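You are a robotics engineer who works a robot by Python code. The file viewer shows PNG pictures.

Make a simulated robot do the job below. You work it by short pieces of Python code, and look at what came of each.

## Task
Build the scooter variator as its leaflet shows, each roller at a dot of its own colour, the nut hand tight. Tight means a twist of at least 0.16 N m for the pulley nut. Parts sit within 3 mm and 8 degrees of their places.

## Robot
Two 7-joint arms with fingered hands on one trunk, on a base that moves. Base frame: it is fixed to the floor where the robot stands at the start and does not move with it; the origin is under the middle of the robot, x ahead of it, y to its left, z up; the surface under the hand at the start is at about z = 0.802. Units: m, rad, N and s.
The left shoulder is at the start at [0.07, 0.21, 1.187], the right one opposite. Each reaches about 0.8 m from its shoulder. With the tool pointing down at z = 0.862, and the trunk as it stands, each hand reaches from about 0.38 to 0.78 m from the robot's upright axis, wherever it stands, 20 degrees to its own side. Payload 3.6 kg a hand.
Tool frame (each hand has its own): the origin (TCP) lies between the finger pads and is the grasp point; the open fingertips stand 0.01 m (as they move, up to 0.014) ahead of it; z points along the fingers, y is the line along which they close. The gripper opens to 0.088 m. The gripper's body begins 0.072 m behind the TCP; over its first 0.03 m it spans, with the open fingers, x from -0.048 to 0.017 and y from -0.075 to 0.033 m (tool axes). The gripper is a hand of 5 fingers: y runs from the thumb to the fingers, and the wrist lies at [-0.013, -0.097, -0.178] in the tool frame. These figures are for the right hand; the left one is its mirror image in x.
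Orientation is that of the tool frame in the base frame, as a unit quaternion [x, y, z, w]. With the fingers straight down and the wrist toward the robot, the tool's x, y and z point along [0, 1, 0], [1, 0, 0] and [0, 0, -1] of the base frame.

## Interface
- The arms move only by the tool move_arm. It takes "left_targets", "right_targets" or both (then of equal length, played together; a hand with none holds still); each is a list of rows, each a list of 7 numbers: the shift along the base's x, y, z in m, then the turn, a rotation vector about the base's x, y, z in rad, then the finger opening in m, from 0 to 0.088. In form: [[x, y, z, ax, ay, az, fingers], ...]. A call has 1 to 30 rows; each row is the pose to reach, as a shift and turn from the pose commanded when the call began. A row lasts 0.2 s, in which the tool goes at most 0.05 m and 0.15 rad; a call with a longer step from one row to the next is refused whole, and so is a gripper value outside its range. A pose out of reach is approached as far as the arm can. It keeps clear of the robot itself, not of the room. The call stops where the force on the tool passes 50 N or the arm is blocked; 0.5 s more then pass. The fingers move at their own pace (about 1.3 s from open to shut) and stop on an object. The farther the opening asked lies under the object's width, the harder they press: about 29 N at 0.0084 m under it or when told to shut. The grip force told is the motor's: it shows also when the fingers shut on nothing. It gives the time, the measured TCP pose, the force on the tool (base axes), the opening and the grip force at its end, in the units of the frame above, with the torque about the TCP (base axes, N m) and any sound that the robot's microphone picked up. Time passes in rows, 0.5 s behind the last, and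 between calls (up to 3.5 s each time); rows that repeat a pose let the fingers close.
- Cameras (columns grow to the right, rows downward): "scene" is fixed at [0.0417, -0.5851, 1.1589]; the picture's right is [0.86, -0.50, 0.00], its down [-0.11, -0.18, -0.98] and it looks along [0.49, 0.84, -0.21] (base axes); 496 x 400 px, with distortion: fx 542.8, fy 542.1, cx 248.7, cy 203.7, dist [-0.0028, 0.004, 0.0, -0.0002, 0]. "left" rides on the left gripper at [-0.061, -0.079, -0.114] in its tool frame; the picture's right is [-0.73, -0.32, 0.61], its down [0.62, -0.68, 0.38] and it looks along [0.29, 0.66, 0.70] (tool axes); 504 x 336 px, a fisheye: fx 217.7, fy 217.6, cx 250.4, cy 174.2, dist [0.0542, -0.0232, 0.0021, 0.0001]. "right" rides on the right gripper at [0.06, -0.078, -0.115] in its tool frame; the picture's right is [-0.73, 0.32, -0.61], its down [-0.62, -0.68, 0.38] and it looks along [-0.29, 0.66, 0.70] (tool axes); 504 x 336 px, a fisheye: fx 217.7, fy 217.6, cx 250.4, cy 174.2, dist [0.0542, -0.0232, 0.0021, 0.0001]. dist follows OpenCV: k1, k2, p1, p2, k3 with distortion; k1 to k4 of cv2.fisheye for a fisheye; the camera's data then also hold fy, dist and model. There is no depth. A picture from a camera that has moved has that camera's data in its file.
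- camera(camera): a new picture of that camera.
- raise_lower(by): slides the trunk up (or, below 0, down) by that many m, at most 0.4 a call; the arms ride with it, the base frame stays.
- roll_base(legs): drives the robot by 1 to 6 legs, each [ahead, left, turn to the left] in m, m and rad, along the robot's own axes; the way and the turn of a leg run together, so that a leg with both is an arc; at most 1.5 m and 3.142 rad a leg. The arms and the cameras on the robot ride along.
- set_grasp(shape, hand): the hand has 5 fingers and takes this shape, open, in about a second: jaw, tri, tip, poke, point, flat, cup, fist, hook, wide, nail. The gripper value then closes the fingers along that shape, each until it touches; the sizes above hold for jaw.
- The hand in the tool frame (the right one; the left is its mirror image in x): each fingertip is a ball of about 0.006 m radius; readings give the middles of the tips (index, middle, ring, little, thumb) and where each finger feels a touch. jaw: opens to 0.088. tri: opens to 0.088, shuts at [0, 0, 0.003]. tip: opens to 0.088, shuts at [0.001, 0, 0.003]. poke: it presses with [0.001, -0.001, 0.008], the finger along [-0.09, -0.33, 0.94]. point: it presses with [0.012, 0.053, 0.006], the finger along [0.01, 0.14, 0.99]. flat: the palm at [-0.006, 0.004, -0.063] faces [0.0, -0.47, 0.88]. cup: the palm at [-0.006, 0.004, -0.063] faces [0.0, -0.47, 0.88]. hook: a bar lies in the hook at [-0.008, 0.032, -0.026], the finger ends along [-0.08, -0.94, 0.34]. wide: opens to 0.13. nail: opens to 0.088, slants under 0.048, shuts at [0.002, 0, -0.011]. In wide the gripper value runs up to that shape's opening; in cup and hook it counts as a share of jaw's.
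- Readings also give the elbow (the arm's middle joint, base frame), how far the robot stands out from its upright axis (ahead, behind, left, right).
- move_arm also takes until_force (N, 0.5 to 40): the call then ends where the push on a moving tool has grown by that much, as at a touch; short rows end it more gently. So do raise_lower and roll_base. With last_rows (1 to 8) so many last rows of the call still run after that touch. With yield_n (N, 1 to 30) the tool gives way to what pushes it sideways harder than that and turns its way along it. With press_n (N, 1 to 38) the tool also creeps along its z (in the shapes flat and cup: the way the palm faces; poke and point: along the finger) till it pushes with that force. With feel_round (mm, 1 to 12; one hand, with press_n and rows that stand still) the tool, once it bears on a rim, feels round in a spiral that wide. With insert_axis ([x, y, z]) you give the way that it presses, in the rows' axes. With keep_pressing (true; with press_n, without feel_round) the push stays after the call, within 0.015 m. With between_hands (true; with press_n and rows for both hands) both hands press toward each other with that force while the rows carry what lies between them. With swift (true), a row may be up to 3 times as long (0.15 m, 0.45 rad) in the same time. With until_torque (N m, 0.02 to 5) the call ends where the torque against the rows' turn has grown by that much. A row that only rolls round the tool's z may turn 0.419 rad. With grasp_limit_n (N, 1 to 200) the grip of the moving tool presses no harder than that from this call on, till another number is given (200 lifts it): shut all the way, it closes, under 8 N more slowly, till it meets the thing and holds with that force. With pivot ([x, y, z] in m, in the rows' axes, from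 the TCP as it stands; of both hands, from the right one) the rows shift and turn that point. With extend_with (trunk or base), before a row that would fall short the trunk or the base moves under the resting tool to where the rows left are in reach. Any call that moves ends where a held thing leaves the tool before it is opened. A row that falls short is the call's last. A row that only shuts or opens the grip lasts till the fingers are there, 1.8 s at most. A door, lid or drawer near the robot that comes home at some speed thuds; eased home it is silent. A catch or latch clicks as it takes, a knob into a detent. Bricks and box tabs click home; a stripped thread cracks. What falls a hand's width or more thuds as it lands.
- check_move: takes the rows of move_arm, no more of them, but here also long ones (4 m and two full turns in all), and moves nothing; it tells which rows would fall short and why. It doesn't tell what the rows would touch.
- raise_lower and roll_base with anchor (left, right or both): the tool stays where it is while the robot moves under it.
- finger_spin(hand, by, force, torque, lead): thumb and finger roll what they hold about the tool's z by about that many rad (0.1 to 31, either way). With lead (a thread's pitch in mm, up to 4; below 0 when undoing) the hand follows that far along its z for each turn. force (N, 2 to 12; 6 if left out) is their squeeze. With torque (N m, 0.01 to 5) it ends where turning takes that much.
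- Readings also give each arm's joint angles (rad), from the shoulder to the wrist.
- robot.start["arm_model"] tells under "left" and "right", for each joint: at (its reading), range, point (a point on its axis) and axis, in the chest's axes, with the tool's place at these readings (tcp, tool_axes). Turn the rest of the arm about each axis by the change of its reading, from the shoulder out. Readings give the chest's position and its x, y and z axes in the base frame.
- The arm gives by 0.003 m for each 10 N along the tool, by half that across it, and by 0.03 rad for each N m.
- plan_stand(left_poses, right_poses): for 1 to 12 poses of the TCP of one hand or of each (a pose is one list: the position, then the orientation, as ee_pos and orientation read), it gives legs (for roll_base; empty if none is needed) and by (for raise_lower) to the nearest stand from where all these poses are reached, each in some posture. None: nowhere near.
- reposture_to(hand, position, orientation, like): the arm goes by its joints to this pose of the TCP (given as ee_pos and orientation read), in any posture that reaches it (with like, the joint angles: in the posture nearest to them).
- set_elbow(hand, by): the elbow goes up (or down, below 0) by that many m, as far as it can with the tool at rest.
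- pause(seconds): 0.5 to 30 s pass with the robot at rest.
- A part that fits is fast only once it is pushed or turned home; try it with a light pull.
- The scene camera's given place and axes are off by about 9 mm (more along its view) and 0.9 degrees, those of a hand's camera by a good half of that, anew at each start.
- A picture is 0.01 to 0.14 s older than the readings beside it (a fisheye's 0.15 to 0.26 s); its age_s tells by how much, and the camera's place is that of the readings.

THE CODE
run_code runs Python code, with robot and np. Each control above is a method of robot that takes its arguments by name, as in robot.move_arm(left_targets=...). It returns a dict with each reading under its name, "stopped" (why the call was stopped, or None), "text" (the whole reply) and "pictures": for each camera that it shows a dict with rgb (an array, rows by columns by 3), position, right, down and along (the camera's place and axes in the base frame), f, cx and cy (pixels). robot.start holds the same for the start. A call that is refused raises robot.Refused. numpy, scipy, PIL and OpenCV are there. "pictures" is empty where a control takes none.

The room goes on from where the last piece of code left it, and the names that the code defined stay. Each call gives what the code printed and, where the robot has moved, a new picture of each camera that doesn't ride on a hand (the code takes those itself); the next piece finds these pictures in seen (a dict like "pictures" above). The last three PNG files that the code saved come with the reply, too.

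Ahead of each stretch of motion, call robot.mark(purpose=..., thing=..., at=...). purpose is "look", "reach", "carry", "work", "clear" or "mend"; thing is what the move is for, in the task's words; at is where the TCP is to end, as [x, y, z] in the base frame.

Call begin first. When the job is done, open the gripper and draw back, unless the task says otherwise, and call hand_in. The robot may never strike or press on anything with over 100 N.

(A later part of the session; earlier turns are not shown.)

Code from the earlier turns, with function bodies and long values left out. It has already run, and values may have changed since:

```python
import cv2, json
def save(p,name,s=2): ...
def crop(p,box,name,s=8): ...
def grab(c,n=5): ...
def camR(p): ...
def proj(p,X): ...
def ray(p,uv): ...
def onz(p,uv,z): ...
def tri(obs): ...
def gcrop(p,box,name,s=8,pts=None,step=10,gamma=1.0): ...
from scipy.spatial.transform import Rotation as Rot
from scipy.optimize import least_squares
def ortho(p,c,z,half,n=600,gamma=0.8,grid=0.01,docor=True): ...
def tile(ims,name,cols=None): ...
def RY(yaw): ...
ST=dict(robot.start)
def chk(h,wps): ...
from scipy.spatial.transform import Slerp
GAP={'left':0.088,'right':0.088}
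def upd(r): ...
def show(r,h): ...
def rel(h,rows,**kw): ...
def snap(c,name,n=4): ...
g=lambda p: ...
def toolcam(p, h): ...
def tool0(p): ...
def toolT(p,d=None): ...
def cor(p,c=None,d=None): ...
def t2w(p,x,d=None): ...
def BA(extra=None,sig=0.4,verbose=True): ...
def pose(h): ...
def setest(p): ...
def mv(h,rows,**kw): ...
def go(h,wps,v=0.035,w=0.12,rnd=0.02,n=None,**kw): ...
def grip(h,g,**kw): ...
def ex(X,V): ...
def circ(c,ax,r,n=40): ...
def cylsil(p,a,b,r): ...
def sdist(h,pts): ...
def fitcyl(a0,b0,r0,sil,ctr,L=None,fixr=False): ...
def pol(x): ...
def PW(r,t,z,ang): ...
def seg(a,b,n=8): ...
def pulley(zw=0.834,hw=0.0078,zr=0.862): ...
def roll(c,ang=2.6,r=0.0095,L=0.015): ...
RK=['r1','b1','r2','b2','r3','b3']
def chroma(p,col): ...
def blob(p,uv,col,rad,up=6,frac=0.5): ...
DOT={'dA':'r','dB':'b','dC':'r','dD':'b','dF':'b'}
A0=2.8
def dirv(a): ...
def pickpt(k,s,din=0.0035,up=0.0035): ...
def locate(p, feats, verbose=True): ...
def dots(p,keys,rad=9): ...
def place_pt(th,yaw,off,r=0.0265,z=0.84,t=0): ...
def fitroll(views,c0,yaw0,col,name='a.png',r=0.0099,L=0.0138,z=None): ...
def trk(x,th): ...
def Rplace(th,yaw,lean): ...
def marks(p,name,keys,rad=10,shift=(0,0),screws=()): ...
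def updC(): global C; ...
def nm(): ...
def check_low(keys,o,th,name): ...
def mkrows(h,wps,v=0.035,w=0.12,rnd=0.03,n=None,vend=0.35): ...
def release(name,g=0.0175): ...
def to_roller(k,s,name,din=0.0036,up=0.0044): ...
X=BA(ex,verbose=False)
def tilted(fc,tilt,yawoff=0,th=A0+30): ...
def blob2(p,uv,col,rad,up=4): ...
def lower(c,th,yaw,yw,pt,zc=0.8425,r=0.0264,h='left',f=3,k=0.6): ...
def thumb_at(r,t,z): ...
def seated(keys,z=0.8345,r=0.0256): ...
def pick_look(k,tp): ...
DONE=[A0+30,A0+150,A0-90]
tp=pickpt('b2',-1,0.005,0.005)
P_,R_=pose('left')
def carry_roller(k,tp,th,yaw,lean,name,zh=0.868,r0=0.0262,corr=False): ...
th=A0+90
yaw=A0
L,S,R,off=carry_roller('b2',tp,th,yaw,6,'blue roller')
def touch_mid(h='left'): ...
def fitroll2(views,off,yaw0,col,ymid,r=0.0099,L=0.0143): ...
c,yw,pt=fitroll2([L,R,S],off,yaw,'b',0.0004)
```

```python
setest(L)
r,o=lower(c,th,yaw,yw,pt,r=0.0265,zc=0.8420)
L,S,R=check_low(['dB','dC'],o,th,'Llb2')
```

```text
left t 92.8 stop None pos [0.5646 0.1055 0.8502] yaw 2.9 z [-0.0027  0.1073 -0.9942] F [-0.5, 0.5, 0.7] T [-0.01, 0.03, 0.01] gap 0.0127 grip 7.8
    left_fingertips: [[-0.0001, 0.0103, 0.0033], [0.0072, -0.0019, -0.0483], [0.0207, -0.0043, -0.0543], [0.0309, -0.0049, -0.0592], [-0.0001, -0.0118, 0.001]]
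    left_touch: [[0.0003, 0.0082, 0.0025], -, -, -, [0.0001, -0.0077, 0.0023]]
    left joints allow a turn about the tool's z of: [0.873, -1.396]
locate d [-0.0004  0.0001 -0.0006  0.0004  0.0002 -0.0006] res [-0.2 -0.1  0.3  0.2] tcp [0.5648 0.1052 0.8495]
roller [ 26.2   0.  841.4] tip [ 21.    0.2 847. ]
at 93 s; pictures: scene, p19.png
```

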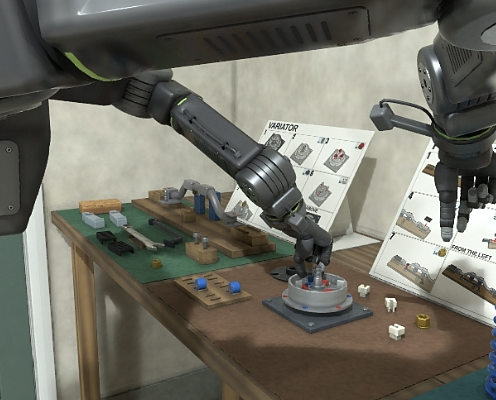

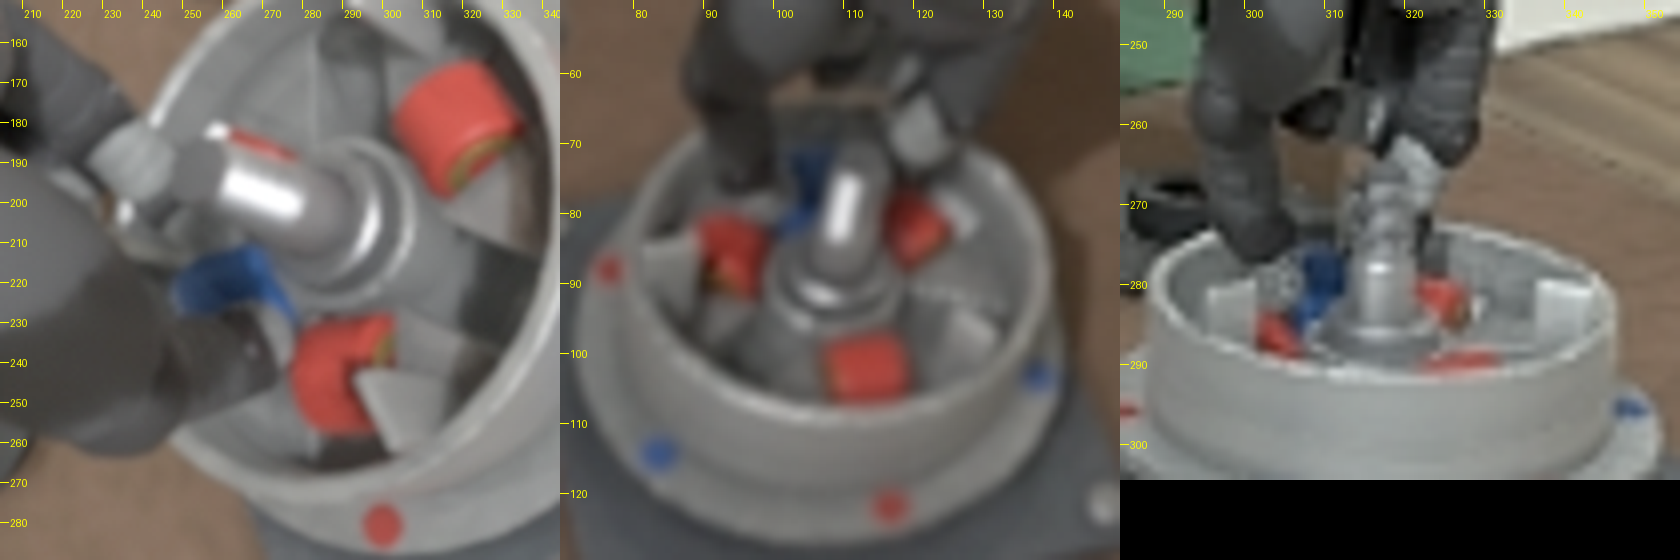

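```python
r=release('blue roller',0.0205)
L,S,R=check_low(['dB','dC'],o,th,'Llb2')
```

```text
meas-cmd mm [0.1 1.2 0.7] rot [-0.0005  0.0015  0.0088]
left t 94.6 stop None pos [0.5648 0.1056 0.8497] yaw 3.2 z [-0.0045  0.1075 -0.9942] F [0.3, 1.1, 0.8] T [0.0, 0.04, -0.01] gap 0.0223 grip 0.1
    left_mean force: [-0.1, 0.72, 0.35]
    left_fingertips: [[0.0006, 0.0161, 0.0029], [0.0072, -0.0019, -0.0483], [0.02, -0.0055, -0.0549], [0.0309, -0.0049, -0.0592], [-0.0004, -0.0149, 0.0019]]
    left_touch: [-, -, -, -, [-0.003, -0.0196, 0.0053]]
    right_mean force: [-0.04, -0.04, -0.17]
    left joints allow a turn about the tool's z of: [0.873, -1.396]
locate d [-0.0001 -0.0002 -0.0007  0.0003  0.0001 -0.0002] res [-0.1 -0.2  0.2  0.2] tcp [0.5653 0.1057 0.8501]
roller [ 26.7  -0.5 842. ] tip [ 21.5  -0.4 847.6]
at 96 s; pictures: scene, p20.png
```

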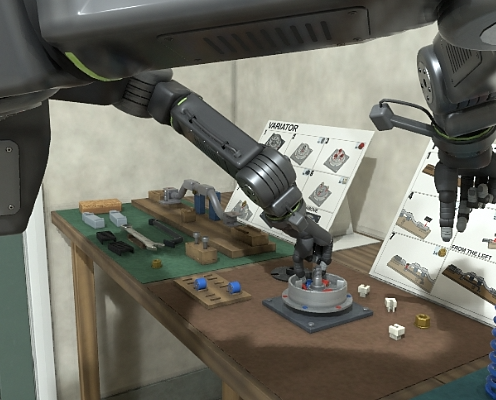

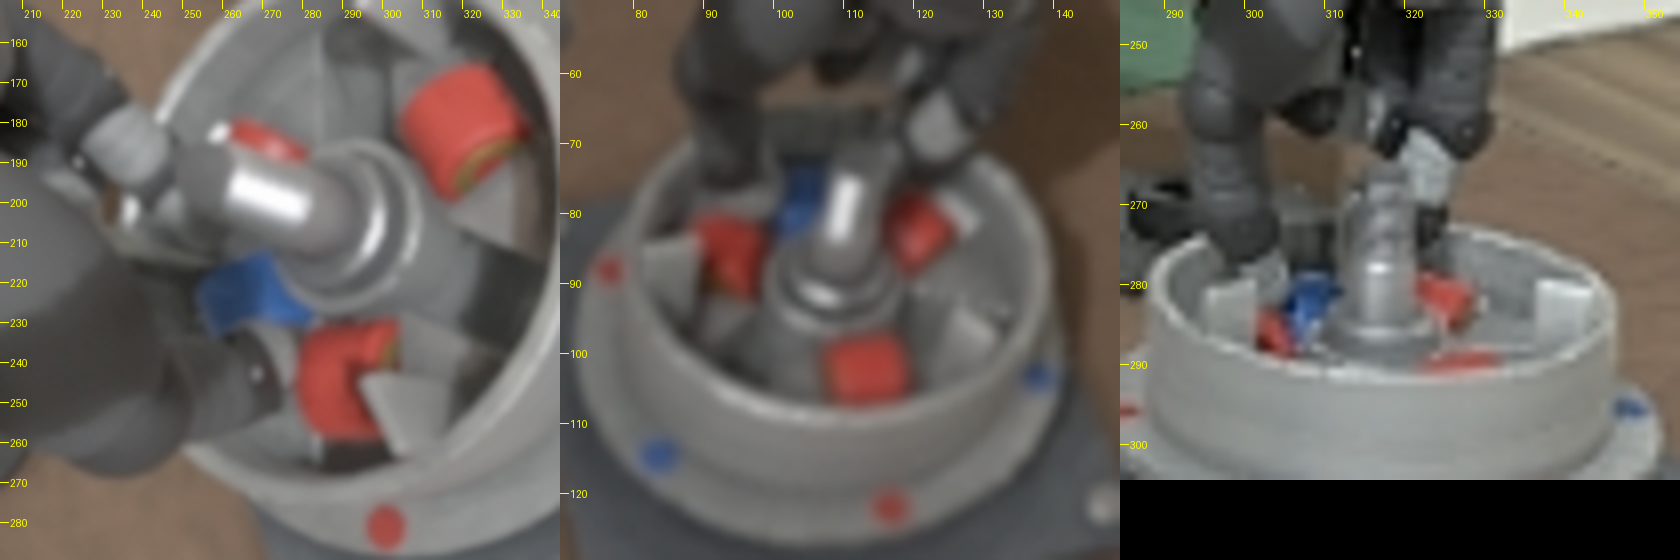

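```python
def to_roller(k,s,name,din,up):
    tp=pickpt(k,s,din,up); P_,R_=pose('left')
    robot.mark(purpose='reach',thing=name,at=list(tp))
    w=[(P_+[0,0,0.035],None,GAP['left']),([P_[0],P_[1],0.912],None,0.024),(np.r_[0.35*P_[:2]+0.65*tp[:2],0.905],A0,0.026),(tp+[0,0,0.035],A0,0.026),(tp,A0,0.026)]
    r=go('left',w,v=0.03,w=0.125,rnd=0.014)
    pick_look(k,tp); return tp
DONE.append(A0+90)
tp=to_roller('b1',+1,'blue roller',0.004,0.005)
```

```text
meas-cmd mm [-1.1  1.9  0. ] rot [0.0041 0.0043 0.002 ]
left t 99.6 stop None pos [0.4272 0.2442 0.8277] yaw 2.8 z [-0.0013  0.0012 -1.    ] F [-0.1, -0.1, -0.1] T [0.04, 0.0, 0.03] gap 0.0269 grip 0.2
    left_fingertips: [[0.0, 0.0188, 0.0028], [0.0071, -0.0031, -0.0404], [0.0212, -0.0056, -0.0476], [0.03, -0.0066, -0.0518], [0.0003, -0.0197, 0.0031]]
    left joints allow a turn about the tool's z of: [0.698, -1.396]
locate d [ 0.0003  0.0003  0.0002 -0.0001 -0.0001  0.0004] res [-0.1  0.  -0.   0.   0.  -0. ] tcp [0.4269 0.2447 0.8275]
roller in tool [-0.0056  0.0006  0.0078] want [-0.0045  0.      0.008 ]
at 100 s; pictures: scene, p21.png
```

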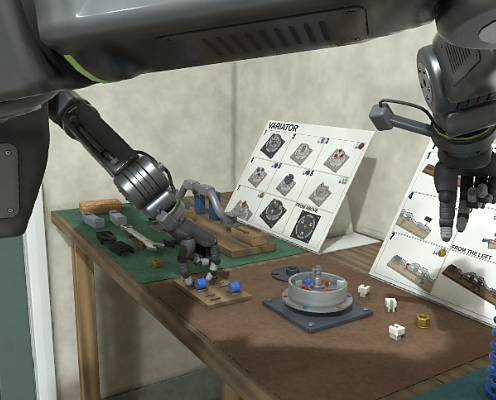

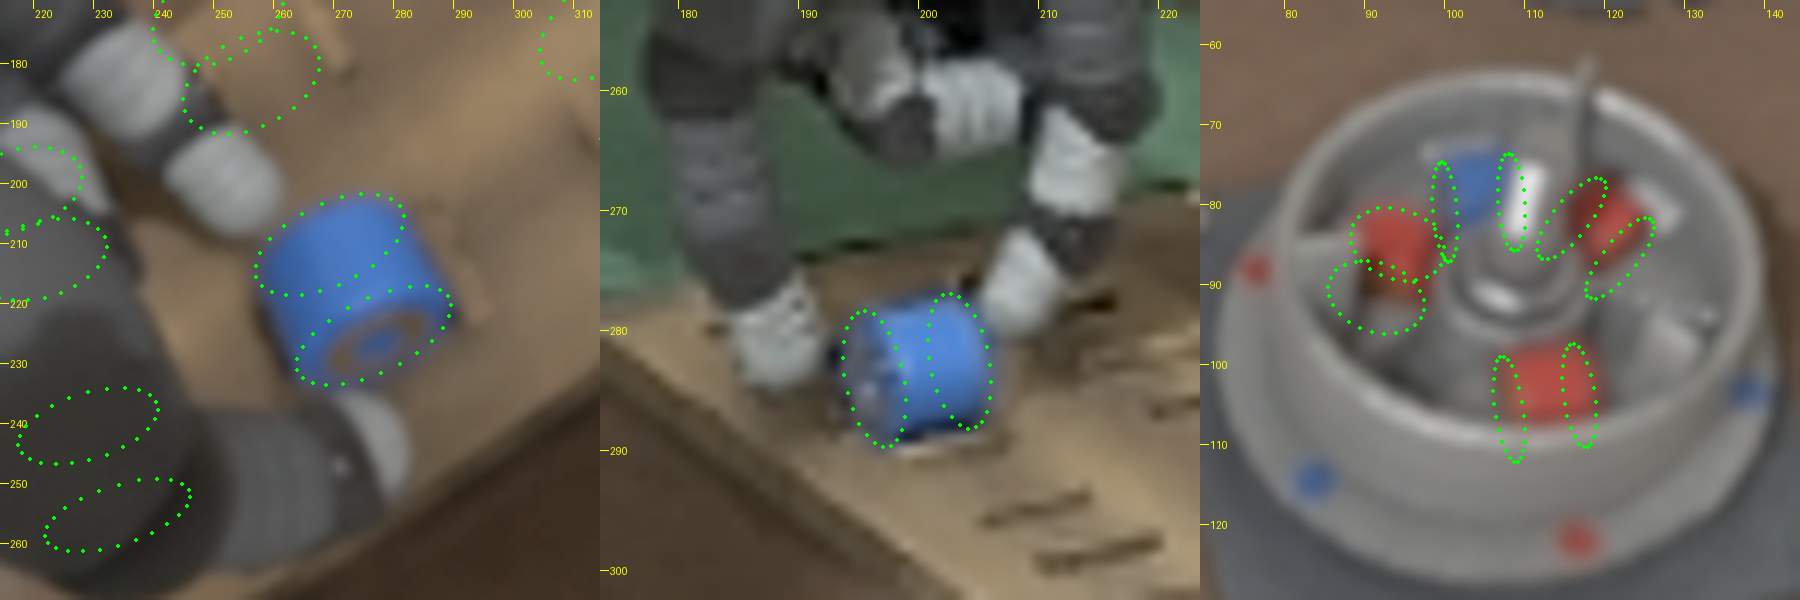

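```python
def ymid():
    t=ST['left_touch']; return 0.5*(t[0][1]+t[4][1])
th=A0-150; yaw=A0-60
L,S,R,off=carry_roller('b1',tp,th,yaw,0,'blue roller',corr=True)
off=off+[0.0005,0,0.0015]
print({k:proj(cor(L),X[k])[0] for k in DOT})
locate(L,dots(L,['dA','dB'],11)); locate(R,dots(R,['dA','dB','dC','dD'],6))
c,yw,pt=fitroll2([L,R,S],off,yaw,'b',ymid())
```

```text
every row is in reach
   meas-cmd mm [ 0.5 -1.6  0.6] rot [0.0005 0.0008 0.0001]
left t 101.2 stop None pos [0.4277 0.2432 0.8279] yaw 2.9 z [-0.0038  0.0038 -1.    ] F [-0.6, 0.1, 0.0] T [0.0, 0.0, 0.01] gap 0.0141 grip 7.4
    left_fingertips: [[0.0, 0.0132, 0.0024], [0.007, -0.0027, -0.0422], [0.021, -0.0062, -0.0486], [0.0298, -0.0077, -0.0542], [0.0001, -0.0106, 0.0013]]
    left_touch: [[0.0009, 0.0095, 0.003], -, -, -, [-0.0002, -0.0065, 0.0021]]
    left joints allow a turn about the tool's z of: [0.698, -1.396]
   meas-cmd mm [ 0.3 -0.9 -0.3] rot [-0.0061  0.0065 -0.0049]
left t 104.5 stop None pos [0.5491 0.0724 0.8737] yaw -57.3 z [-0.002  -0.0018 -1.    ] F [-0.6, -0.2, -0.9] T [0.0, -0.02, 0.01] gap 0.0138 grip 7.9
    left_fingertips: [[-0.0016, 0.0134, 0.0027], [0.0068, -0.0034, -0.0494], [0.0211, -0.0044, -0.0542], [0.0297, -0.0059, -0.0589], [0.0001, -0.0106, 0.0013]]
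    left_touch: [[-0.0016, 0.0092, 0.0041], -, -, -, [0.0002, -0.0061, 0.0018]]
    left joints allow a turn about the tool's z of: [0.0, 0.0]
{'dA': array([322.5346, 277.947 ]), 'dB': array([321.9811, 214.0915]), 'dC': array([276.9338, 193.9245]), 'dD': array([239.3121, 223.4937]), 'dF': array([271.4853, 306.0072])}
locate d [ 0.001   0.0008  0.0001  0.0003 -0.0002 -0.0003] res [-0.1  0.  -0.   0.1] tcp [0.5499 0.0717 0.8738]
locate d [-0.0003  0.0002 -0.      0.0002  0.0003  0.0007] res [ 0.1 -0.  -0.   0.1  0.1  0.1 -0.3 -0.2] tcp [ 0.5708 -0.1627  1.0005]
roller [ 25.6   3.7 868. ] yaw -58.1 pitch -1.1 in tool [-0.0051  0.0016  0.0059] tip [ 20.5   2.1 871.3]
at 104 s; pictures: scene, p22.png, p23.png
```

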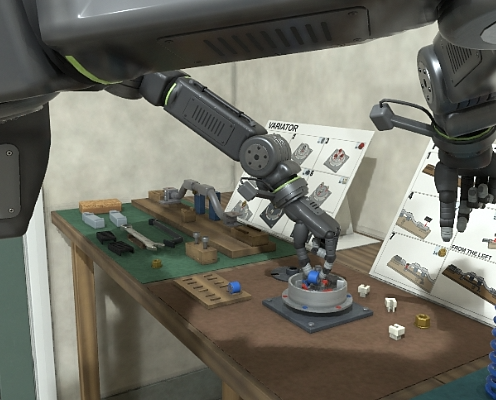

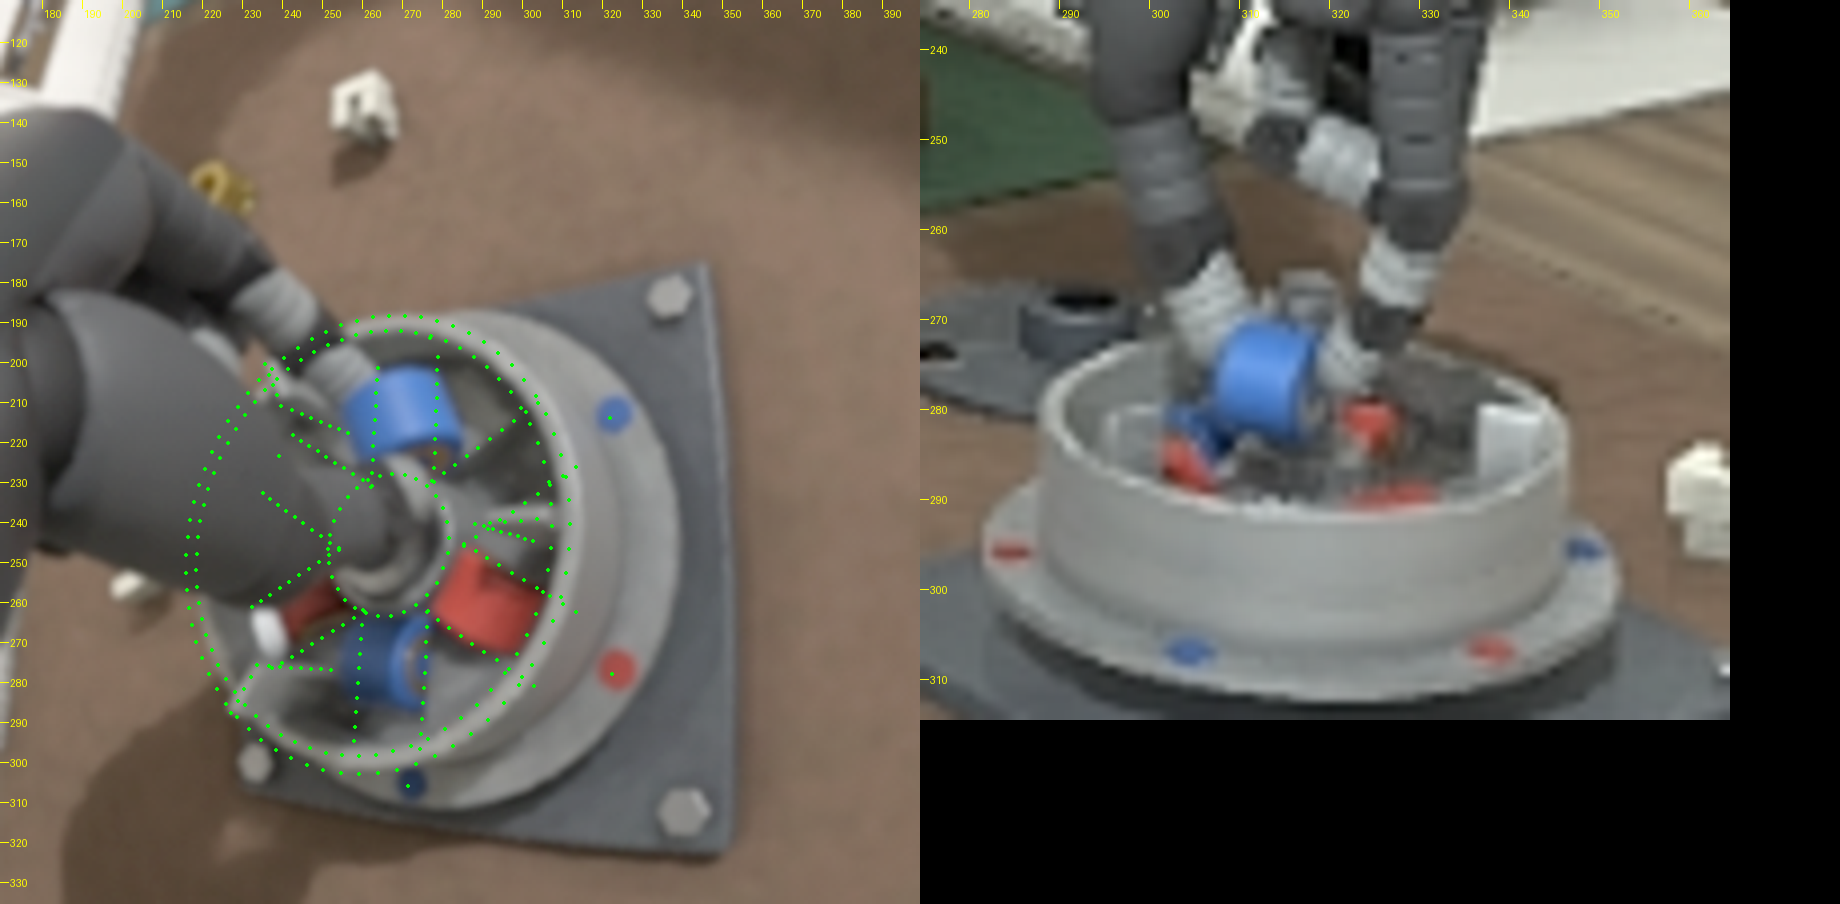

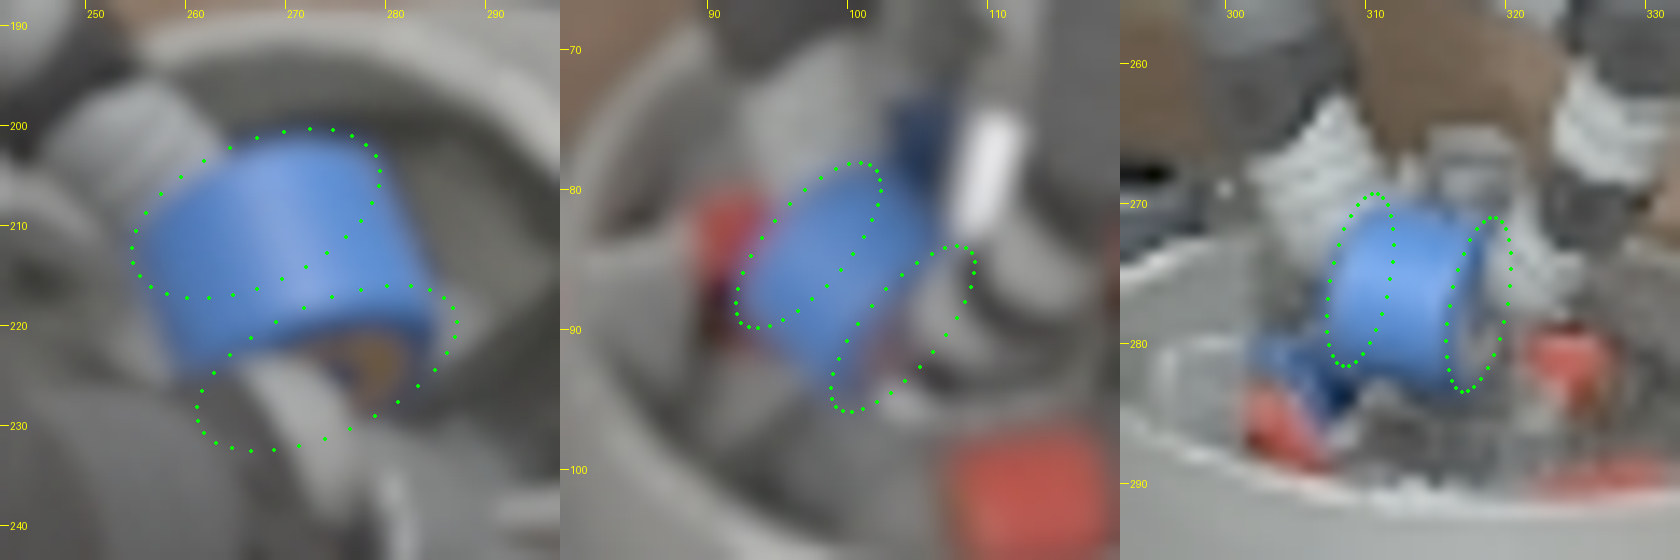

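```python
setest(L); c=c-0.0003*dirv(th+90)
r,o=lower(c,th,yaw,yw,pt,r=0.0263,zc=0.8440)
L,S,R=check_low(['dA','dB'],o,th,'Llb1')
```

```text
left t 107.2 stop None pos [0.5478 0.0751 0.8522] yaw -56.9 z [ 0.0009 -0.0102 -0.9999] F [1.0, 0.0, 1.9] T [0.02, -0.03, -0.02] gap 0.0134 grip 8.1
    left_fingertips: [[-0.0016, 0.0134, 0.0027], [0.0073, -0.0021, -0.0493], [0.0209, -0.0038, -0.0551], [0.0311, -0.0043, -0.0592], [-0.0005, -0.0094, 0.0015]]
    left_touch: [[-0.0016, 0.0078, 0.0032], -, [0.0243, 0.0024, -0.0318], -, [-0.0015, -0.0058, 0.0015]]
    left joints allow a turn about the tool's z of: [0.0, 0.0]
locate d [ 0.0002 -0.0002 -0.0007  0.0001 -0.0001 -0.0001] res [-0.1 -0.3  0.1  0.3] tcp [0.5474 0.0743 0.8504]
roller [ 26.2  -0.1 844.6] tip [ 21.1  -1.4 847.9]
at 107 s; pictures: scene, p24.png
```

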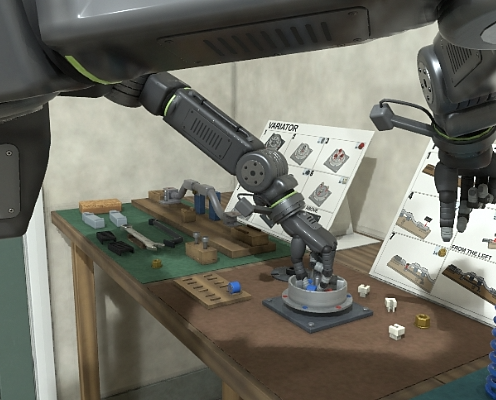

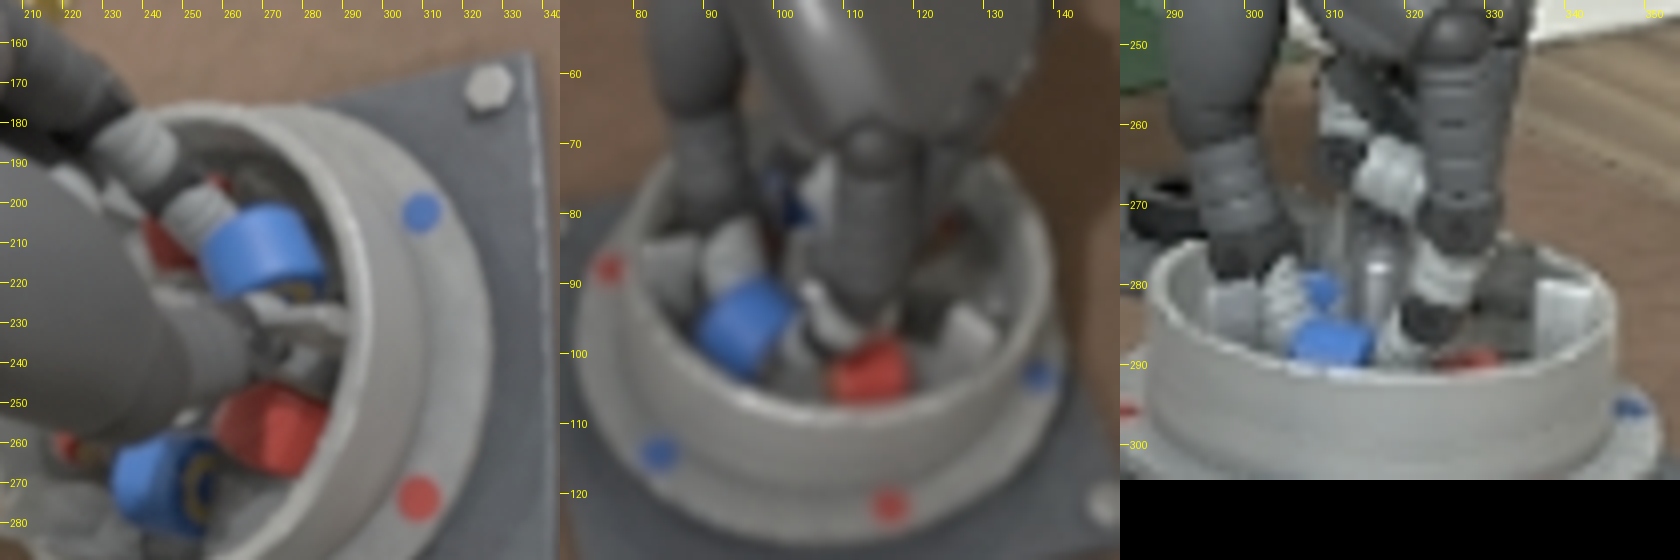

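```python
r=release('blue roller',0.0205)
L,S,R=check_low(['dA','dB'],o,th,'Llb1')
```

```text
meas-cmd mm [-0.1  1.1  2.1] rot [0.0005 0.0013 0.0008]
left t 108.9 stop None pos [0.5474 0.0746 0.851 ] yaw -56.9 z [ 0.0018 -0.0105 -0.9999] F [-0.2, -2.5, 3.7] T [-0.01, 0.03, 0.0] gap 0.0231 grip 0.0
    left_mean force: [0.78, -1.17, 2.72]
    left_fingertips: [[-0.0016, 0.0156, 0.003], [0.0073, -0.0021, -0.0493], [0.0209, -0.0038, -0.0551], [0.0311, -0.0043, -0.0592], [-0.0009, -0.0136, 0.001]]
    left_touch: [[0.0027, 0.0188, 0.0062], -, -, -, [0.0006, -0.0164, 0.0029]]
    right_mean force: [-0.06, -0.01, 0.11]
    left joints allow a turn about the tool's z of: [0.0, 0.0]
locate d [-0.0006 -0.0007 -0.0008  0.     -0.     -0.0001] res [-0.  -0.3  0.2  0.2] tcp [0.547  0.0745 0.8503]
roller [ 26.4  -0.5 844.5] tip [ 21.3  -1.8 847.8]
at 109 s; pictures: scene, p25.png
```

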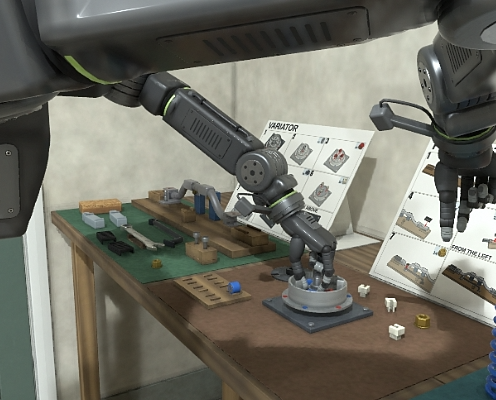

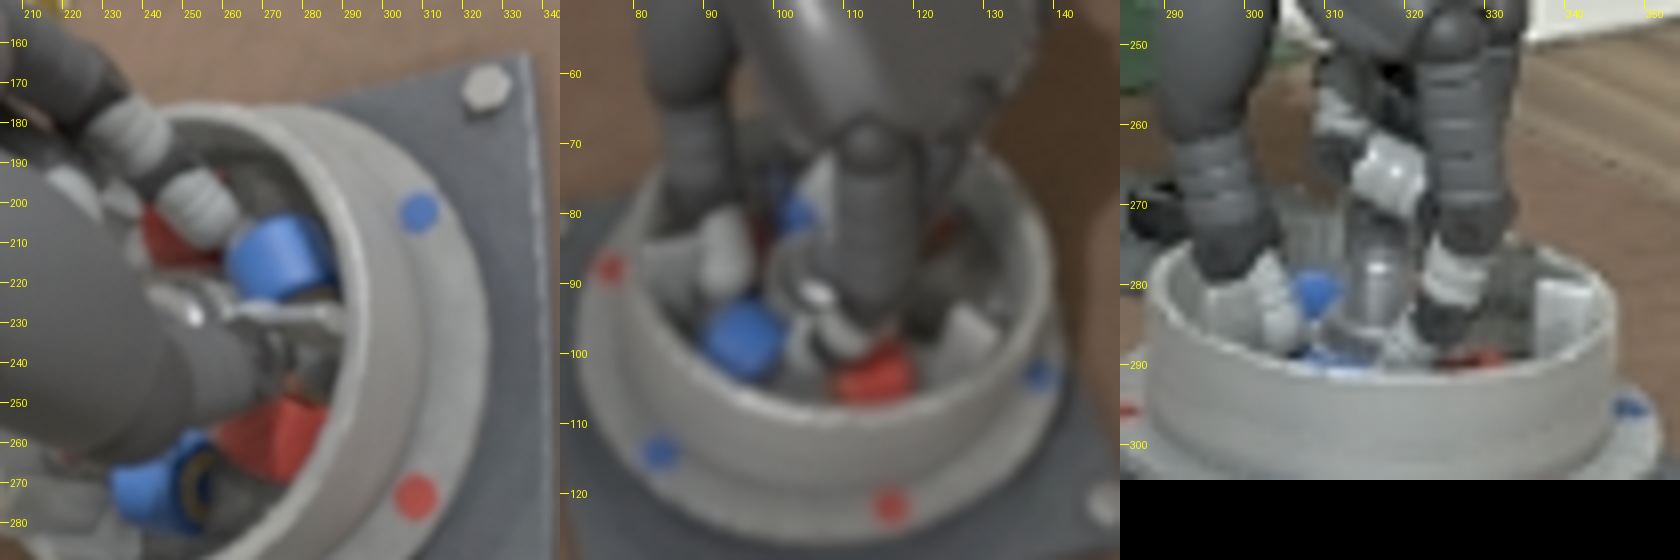

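```python
DONE.append(A0-150)
tp=to_roller('b3',+1,'blue roller',0.0038,0.0055)
```

```text
meas-cmd mm [-0.7 -0.4  0.3] rot [-0.0013 -0.0043 -0.005 ]
left t 112.8 stop None pos [0.4715 0.1998 0.8283] yaw 2.7 z [ 0.0013 -0.0004 -1.    ] F [0.1, 1.3, 0.1] T [-0.01, -0.02, 0.0] gap 0.0221 grip 0.1
    left_fingertips: [[-0.0003, 0.0197, 0.0039], [0.0064, -0.0027, -0.0398], [0.0212, -0.0054, -0.0459], [0.0302, -0.0066, -0.0517], [-0.0009, -0.0186, 0.0033]]
    left joints allow a turn about the tool's z of: [0.873, -1.745]
locate d [ 0.0005 -0.0001  0.0006 -0.0006 -0.0001  0.0005] res [-0.  -0.  -0.1 -0.1  0.   0. ] tcp [0.4723 0.1994 0.8288]
roller in tool [-0.0037 -0.0006  0.0092] want [-0.0043 -0.      0.0085]
at 113 s; pictures: scene, p26.png
```

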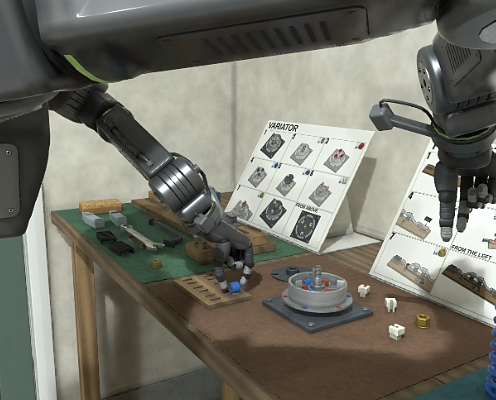

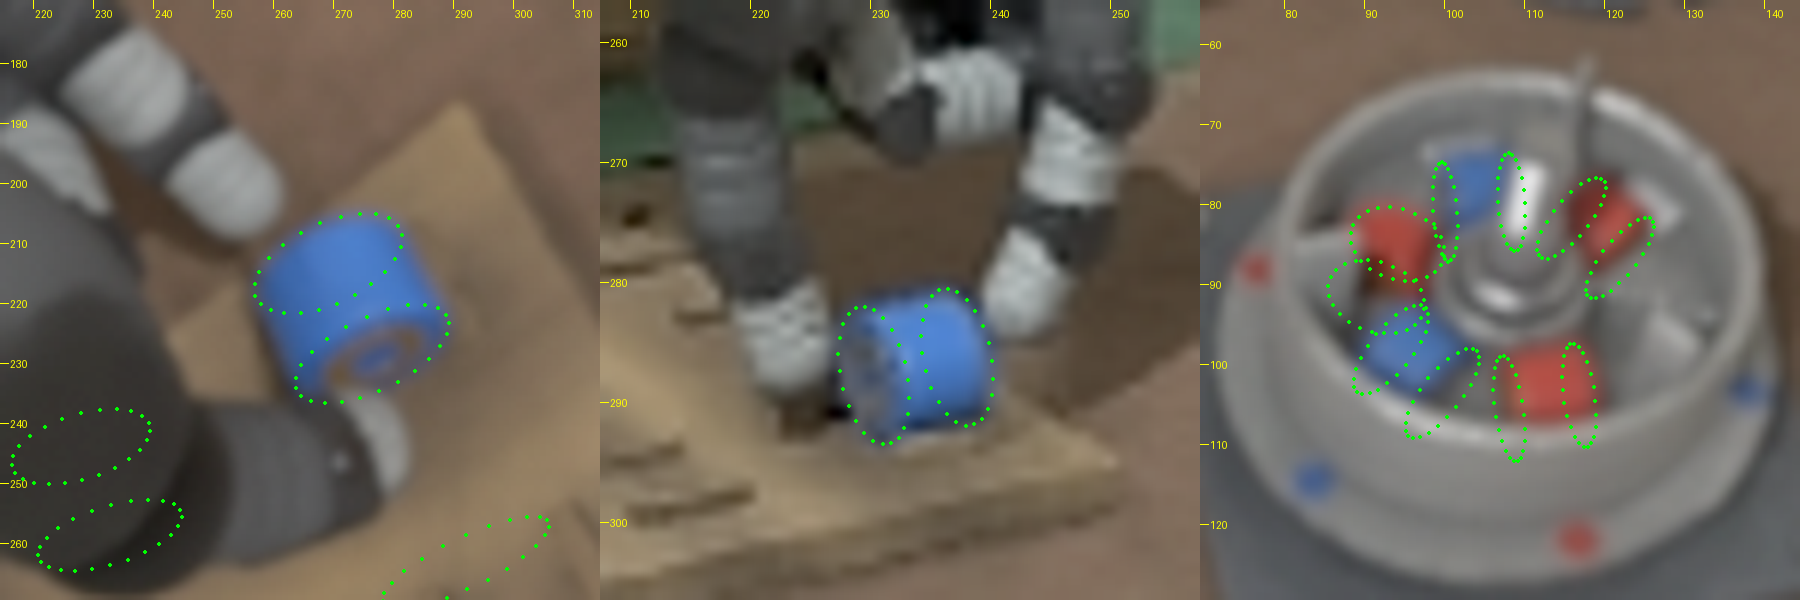

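```python
th=A0-30; yaw=A0+60
L,S,R,off=carry_roller('b3',tp,th,yaw,0,'blue roller',corr=True)
off=off+[0.0005,0,0.0008]
locate(L,dots(L,['dC','dD'],11)); locate(R,dots(R,['dA','dB','dC'],6))
c,yw,pt=fitroll2([L,R,S],off,yaw,'b',ymid())
```

```text
every row is in reach
   meas-cmd mm [-0.   0.5 -0.4] rot [ 0.0016 -0.0009  0.0004]
left t 114.4 stop None pos [0.4717 0.2001 0.828 ] yaw 2.5 z [ 0.005 -0.001 -1.   ] F [0.4, -0.6, -0.8] T [-0.01, 0.0, -0.02] gap 0.0095 grip 8.3
    left_fingertips: [[-0.0018, 0.0089, 0.0045], [0.0066, -0.0034, -0.0449], [0.0194, -0.0064, -0.0515], [0.0301, -0.0071, -0.0554], [0.0, -0.0131, 0.0014]]
    left_touch: [[-0.0006, 0.0062, 0.0046], -, -, -, [0.0003, -0.0096, 0.0017]]
    left joints allow a turn about the tool's z of: [0.873, -1.745]
   meas-cmd mm [-0.5  0.1 -1.7] rot [-0.0019  0.0005  0.0042]
left t 118.3 stop None pos [0.5848 0.0757 0.8738] yaw 62.9 z [-0.0001 -0.0006 -1.    ] F [-1.4, -0.1, 0.6] T [0.01, -0.03, 0.03] gap 0.0091 grip 8.3
    left_fingertips: [[-0.0007, 0.0104, 0.004], [0.0073, -0.0022, -0.0482], [0.0212, -0.0049, -0.0535], [0.0295, -0.0059, -0.0597], [0.0, -0.0131, 0.0014]]
    left_touch: [[-0.0004, 0.0063, 0.0042], -, -, -, [0.0001, -0.0093, 0.0017]]
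    left joints allow a turn about the tool's z of: [1.745, -0.349]
locate d [-0.0005 -0.0007 -0.0007 -0.0001  0.0001  0.0002] res [ 0.2 -0.1 -0.1  0.3] tcp [0.5841 0.0749 0.8713]
locate d [-0.0007  0.0001 -0.0001 -0.0001  0.0006  0.0009] res [ 0.   0.1 -0.1  0.  -0.1 -0.1] tcp [ 0.5712 -0.1641  1.0005]
roller [ 24.1  -1.9 866.5] yaw 64.6 pitch 0.6 in tool [-0.0036 -0.0016  0.0048] tip [ 20.6  -0.3 868.8]
at 118 s; pictures: scene, p27.png, p28.png
```

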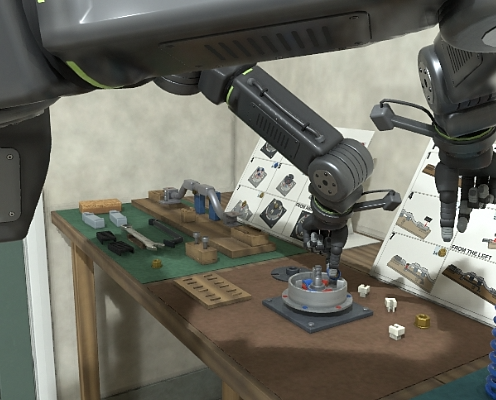

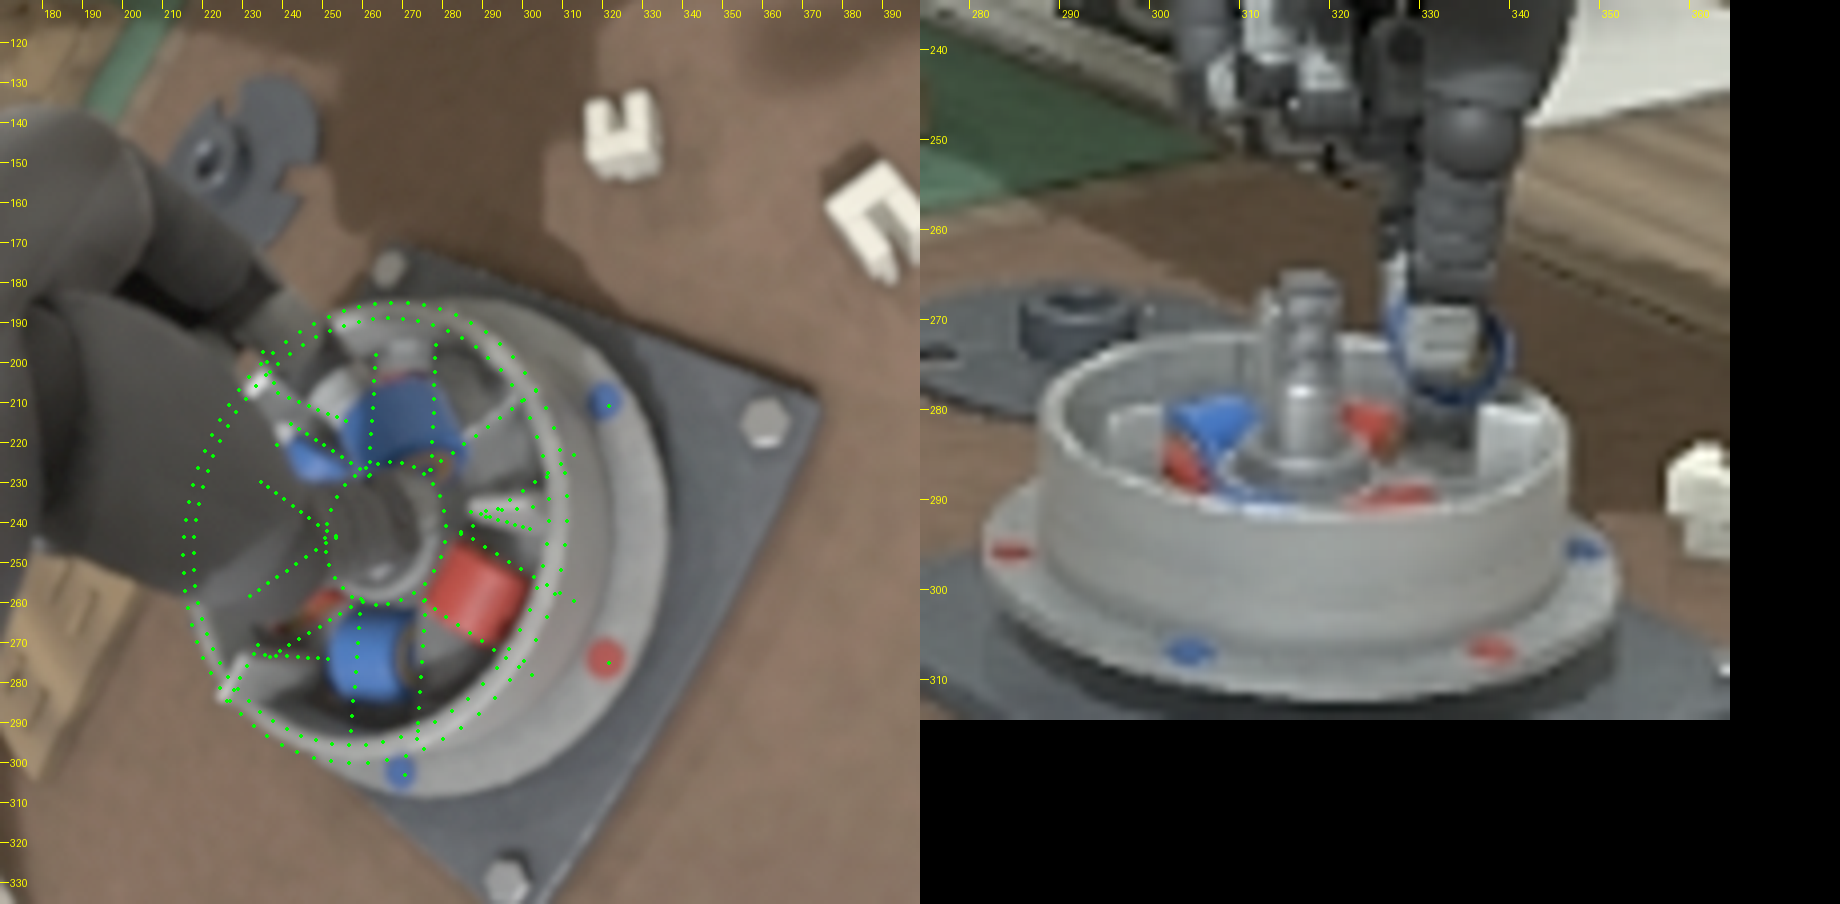

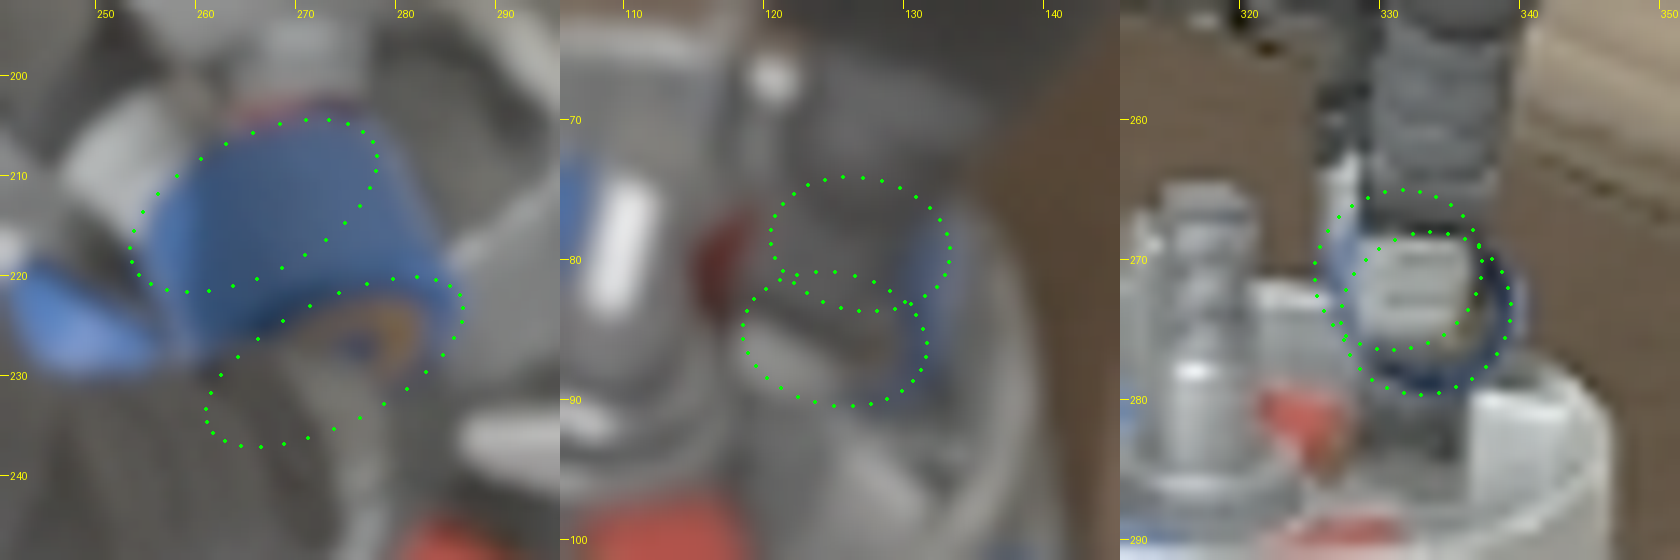

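```python
locate(L,dots(L,['dB','dC','dD'],9)+[(X['s2'],(360.8,215)),(X['s4'],(266.6,176.3)),(X['s1'],(296.2,329.8))])
_b2=blob2
def blob2(p,uv,col,rad,up=4):
    u0,v0=int(max(0,uv[0]-rad)),int(max(0,uv[1]-rad)); a=p['rgb'][v0:int(uv[1]+rad+1),u0:int(uv[0]+rad+1)].astype(np.float32)
    c=(a[...,2]-a[...,0])/(a[...,0]+a[...,2]+10); c=cv2.resize(c,None,fx=up,fy=up,interpolation=cv2.INTER_CUBIC)
    yy,xx=np.mgrid[:c.shape[0],:c.shape[1]]; m=((c>0.10)&(np.hypot((xx+.5)/up-.5+u0-uv[0],(yy+.5)/up-.5+v0-uv[1])<rad*0.82)).astype(np.uint8)
    cs,_=cv2.findContours(m,cv2.RETR_EXTERNAL,cv2.CHAIN_APPROX_NONE); k=max(cs,key=cv2.contourArea)
    hl=cv2.convexHull(k); k=k[:,0]; keep=np.array([cv2.pointPolygonTest(hl,(float(a),float(b)),True)<0.5*up for a,b in k]); k=k[keep]; k=k[::max(1,len(k)//40)]
    return (k+.5)/up-.5+[u0,v0]
c,yw,pt=fitroll2([L,R,S],np.array([-0.0042,-0.0015,0.006]),yaw,'b',ymid())
```

```text
locate d [-0.0004 -0.0007 -0.0013 -0.0007  0.0004 -0.0016] res [ 0.1 -0.3 -0.1 -0.1 -0.4  0.1  0.4  0.3  0.3  0.  -0.1  0. ] tcp [0.5842 0.0749 0.8707]
roller [ 25.1  -1.7 866.1] yaw 63.5 pitch 0.1 in tool [-0.0045 -0.0015  0.0046] tip [ 20.6  -0.2 868.2]
at 118 s; pictures: p29.png
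```

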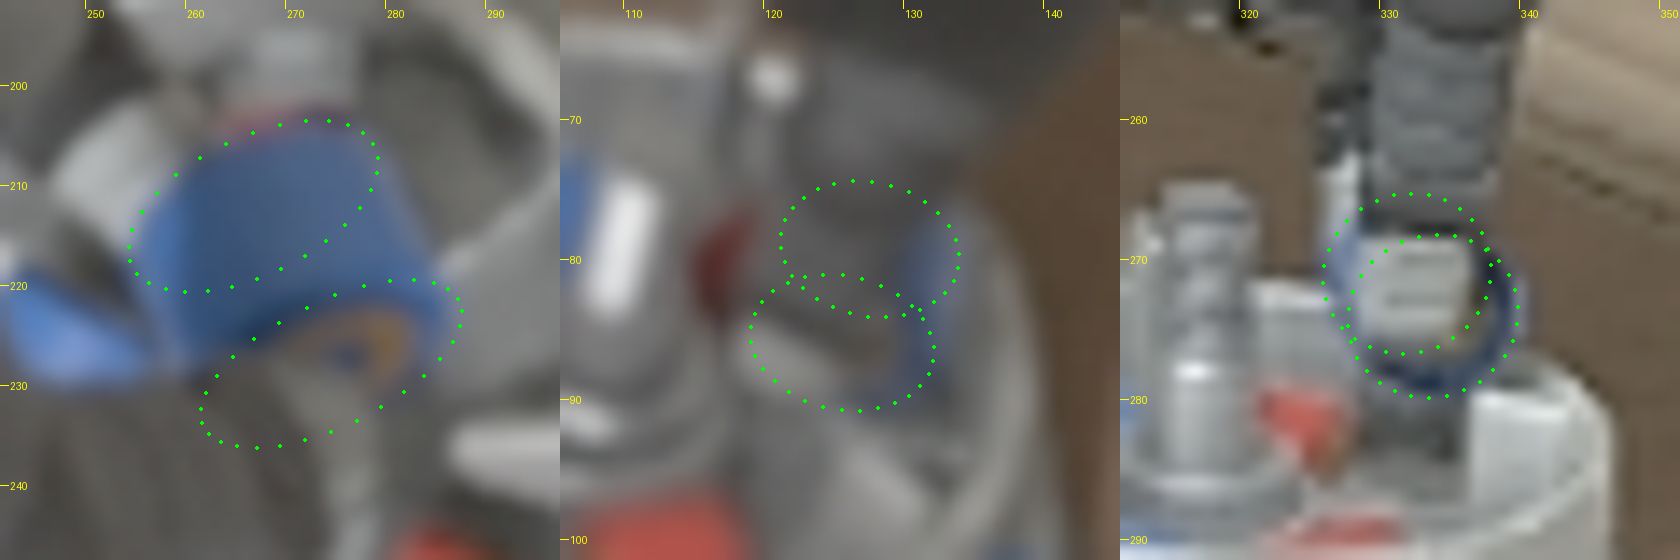

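```python
setest(L)
r,o=lower(c,th,yaw,yw,pt,r=0.0261,zc=0.8438)
L,S,R=check_low(['dB','dC','dD'],o,th,'Llb3')
```

```text
left t 120.3 stop None pos [0.5854 0.0778 0.8507] yaw 62.6 z [-0.0024 -0.0015 -1.    ] F [0.8, 0.6, 2.0] T [-0.01, -0.02, 0.0] gap 0.0091 grip 7.6
    left_fingertips: [[-0.0007, 0.0104, 0.004], [0.0073, -0.0022, -0.0482], [0.0212, -0.0049, -0.0535], [0.0295, -0.0059, -0.0597], [0.0, -0.0131, 0.0014]]
    left_touch: [[-0.0003, 0.0071, 0.0039], -, -, -, [-0.0004, -0.0093, 0.0023]]
    left joints allow a turn about the tool's z of: [1.745, -0.349]
locate d [ 0.0011  0.0005 -0.0006  0.0002 -0.0004 -0.0001] res [ 0.1 -0.3  0.1  0.  -0.1  0.1] tcp [0.5871 0.0777 0.8502]
roller [ 26.4   2.  845.6] tip [ 21.9   3.5 847.7]
at 120 s; pictures: scene, p30.png
```

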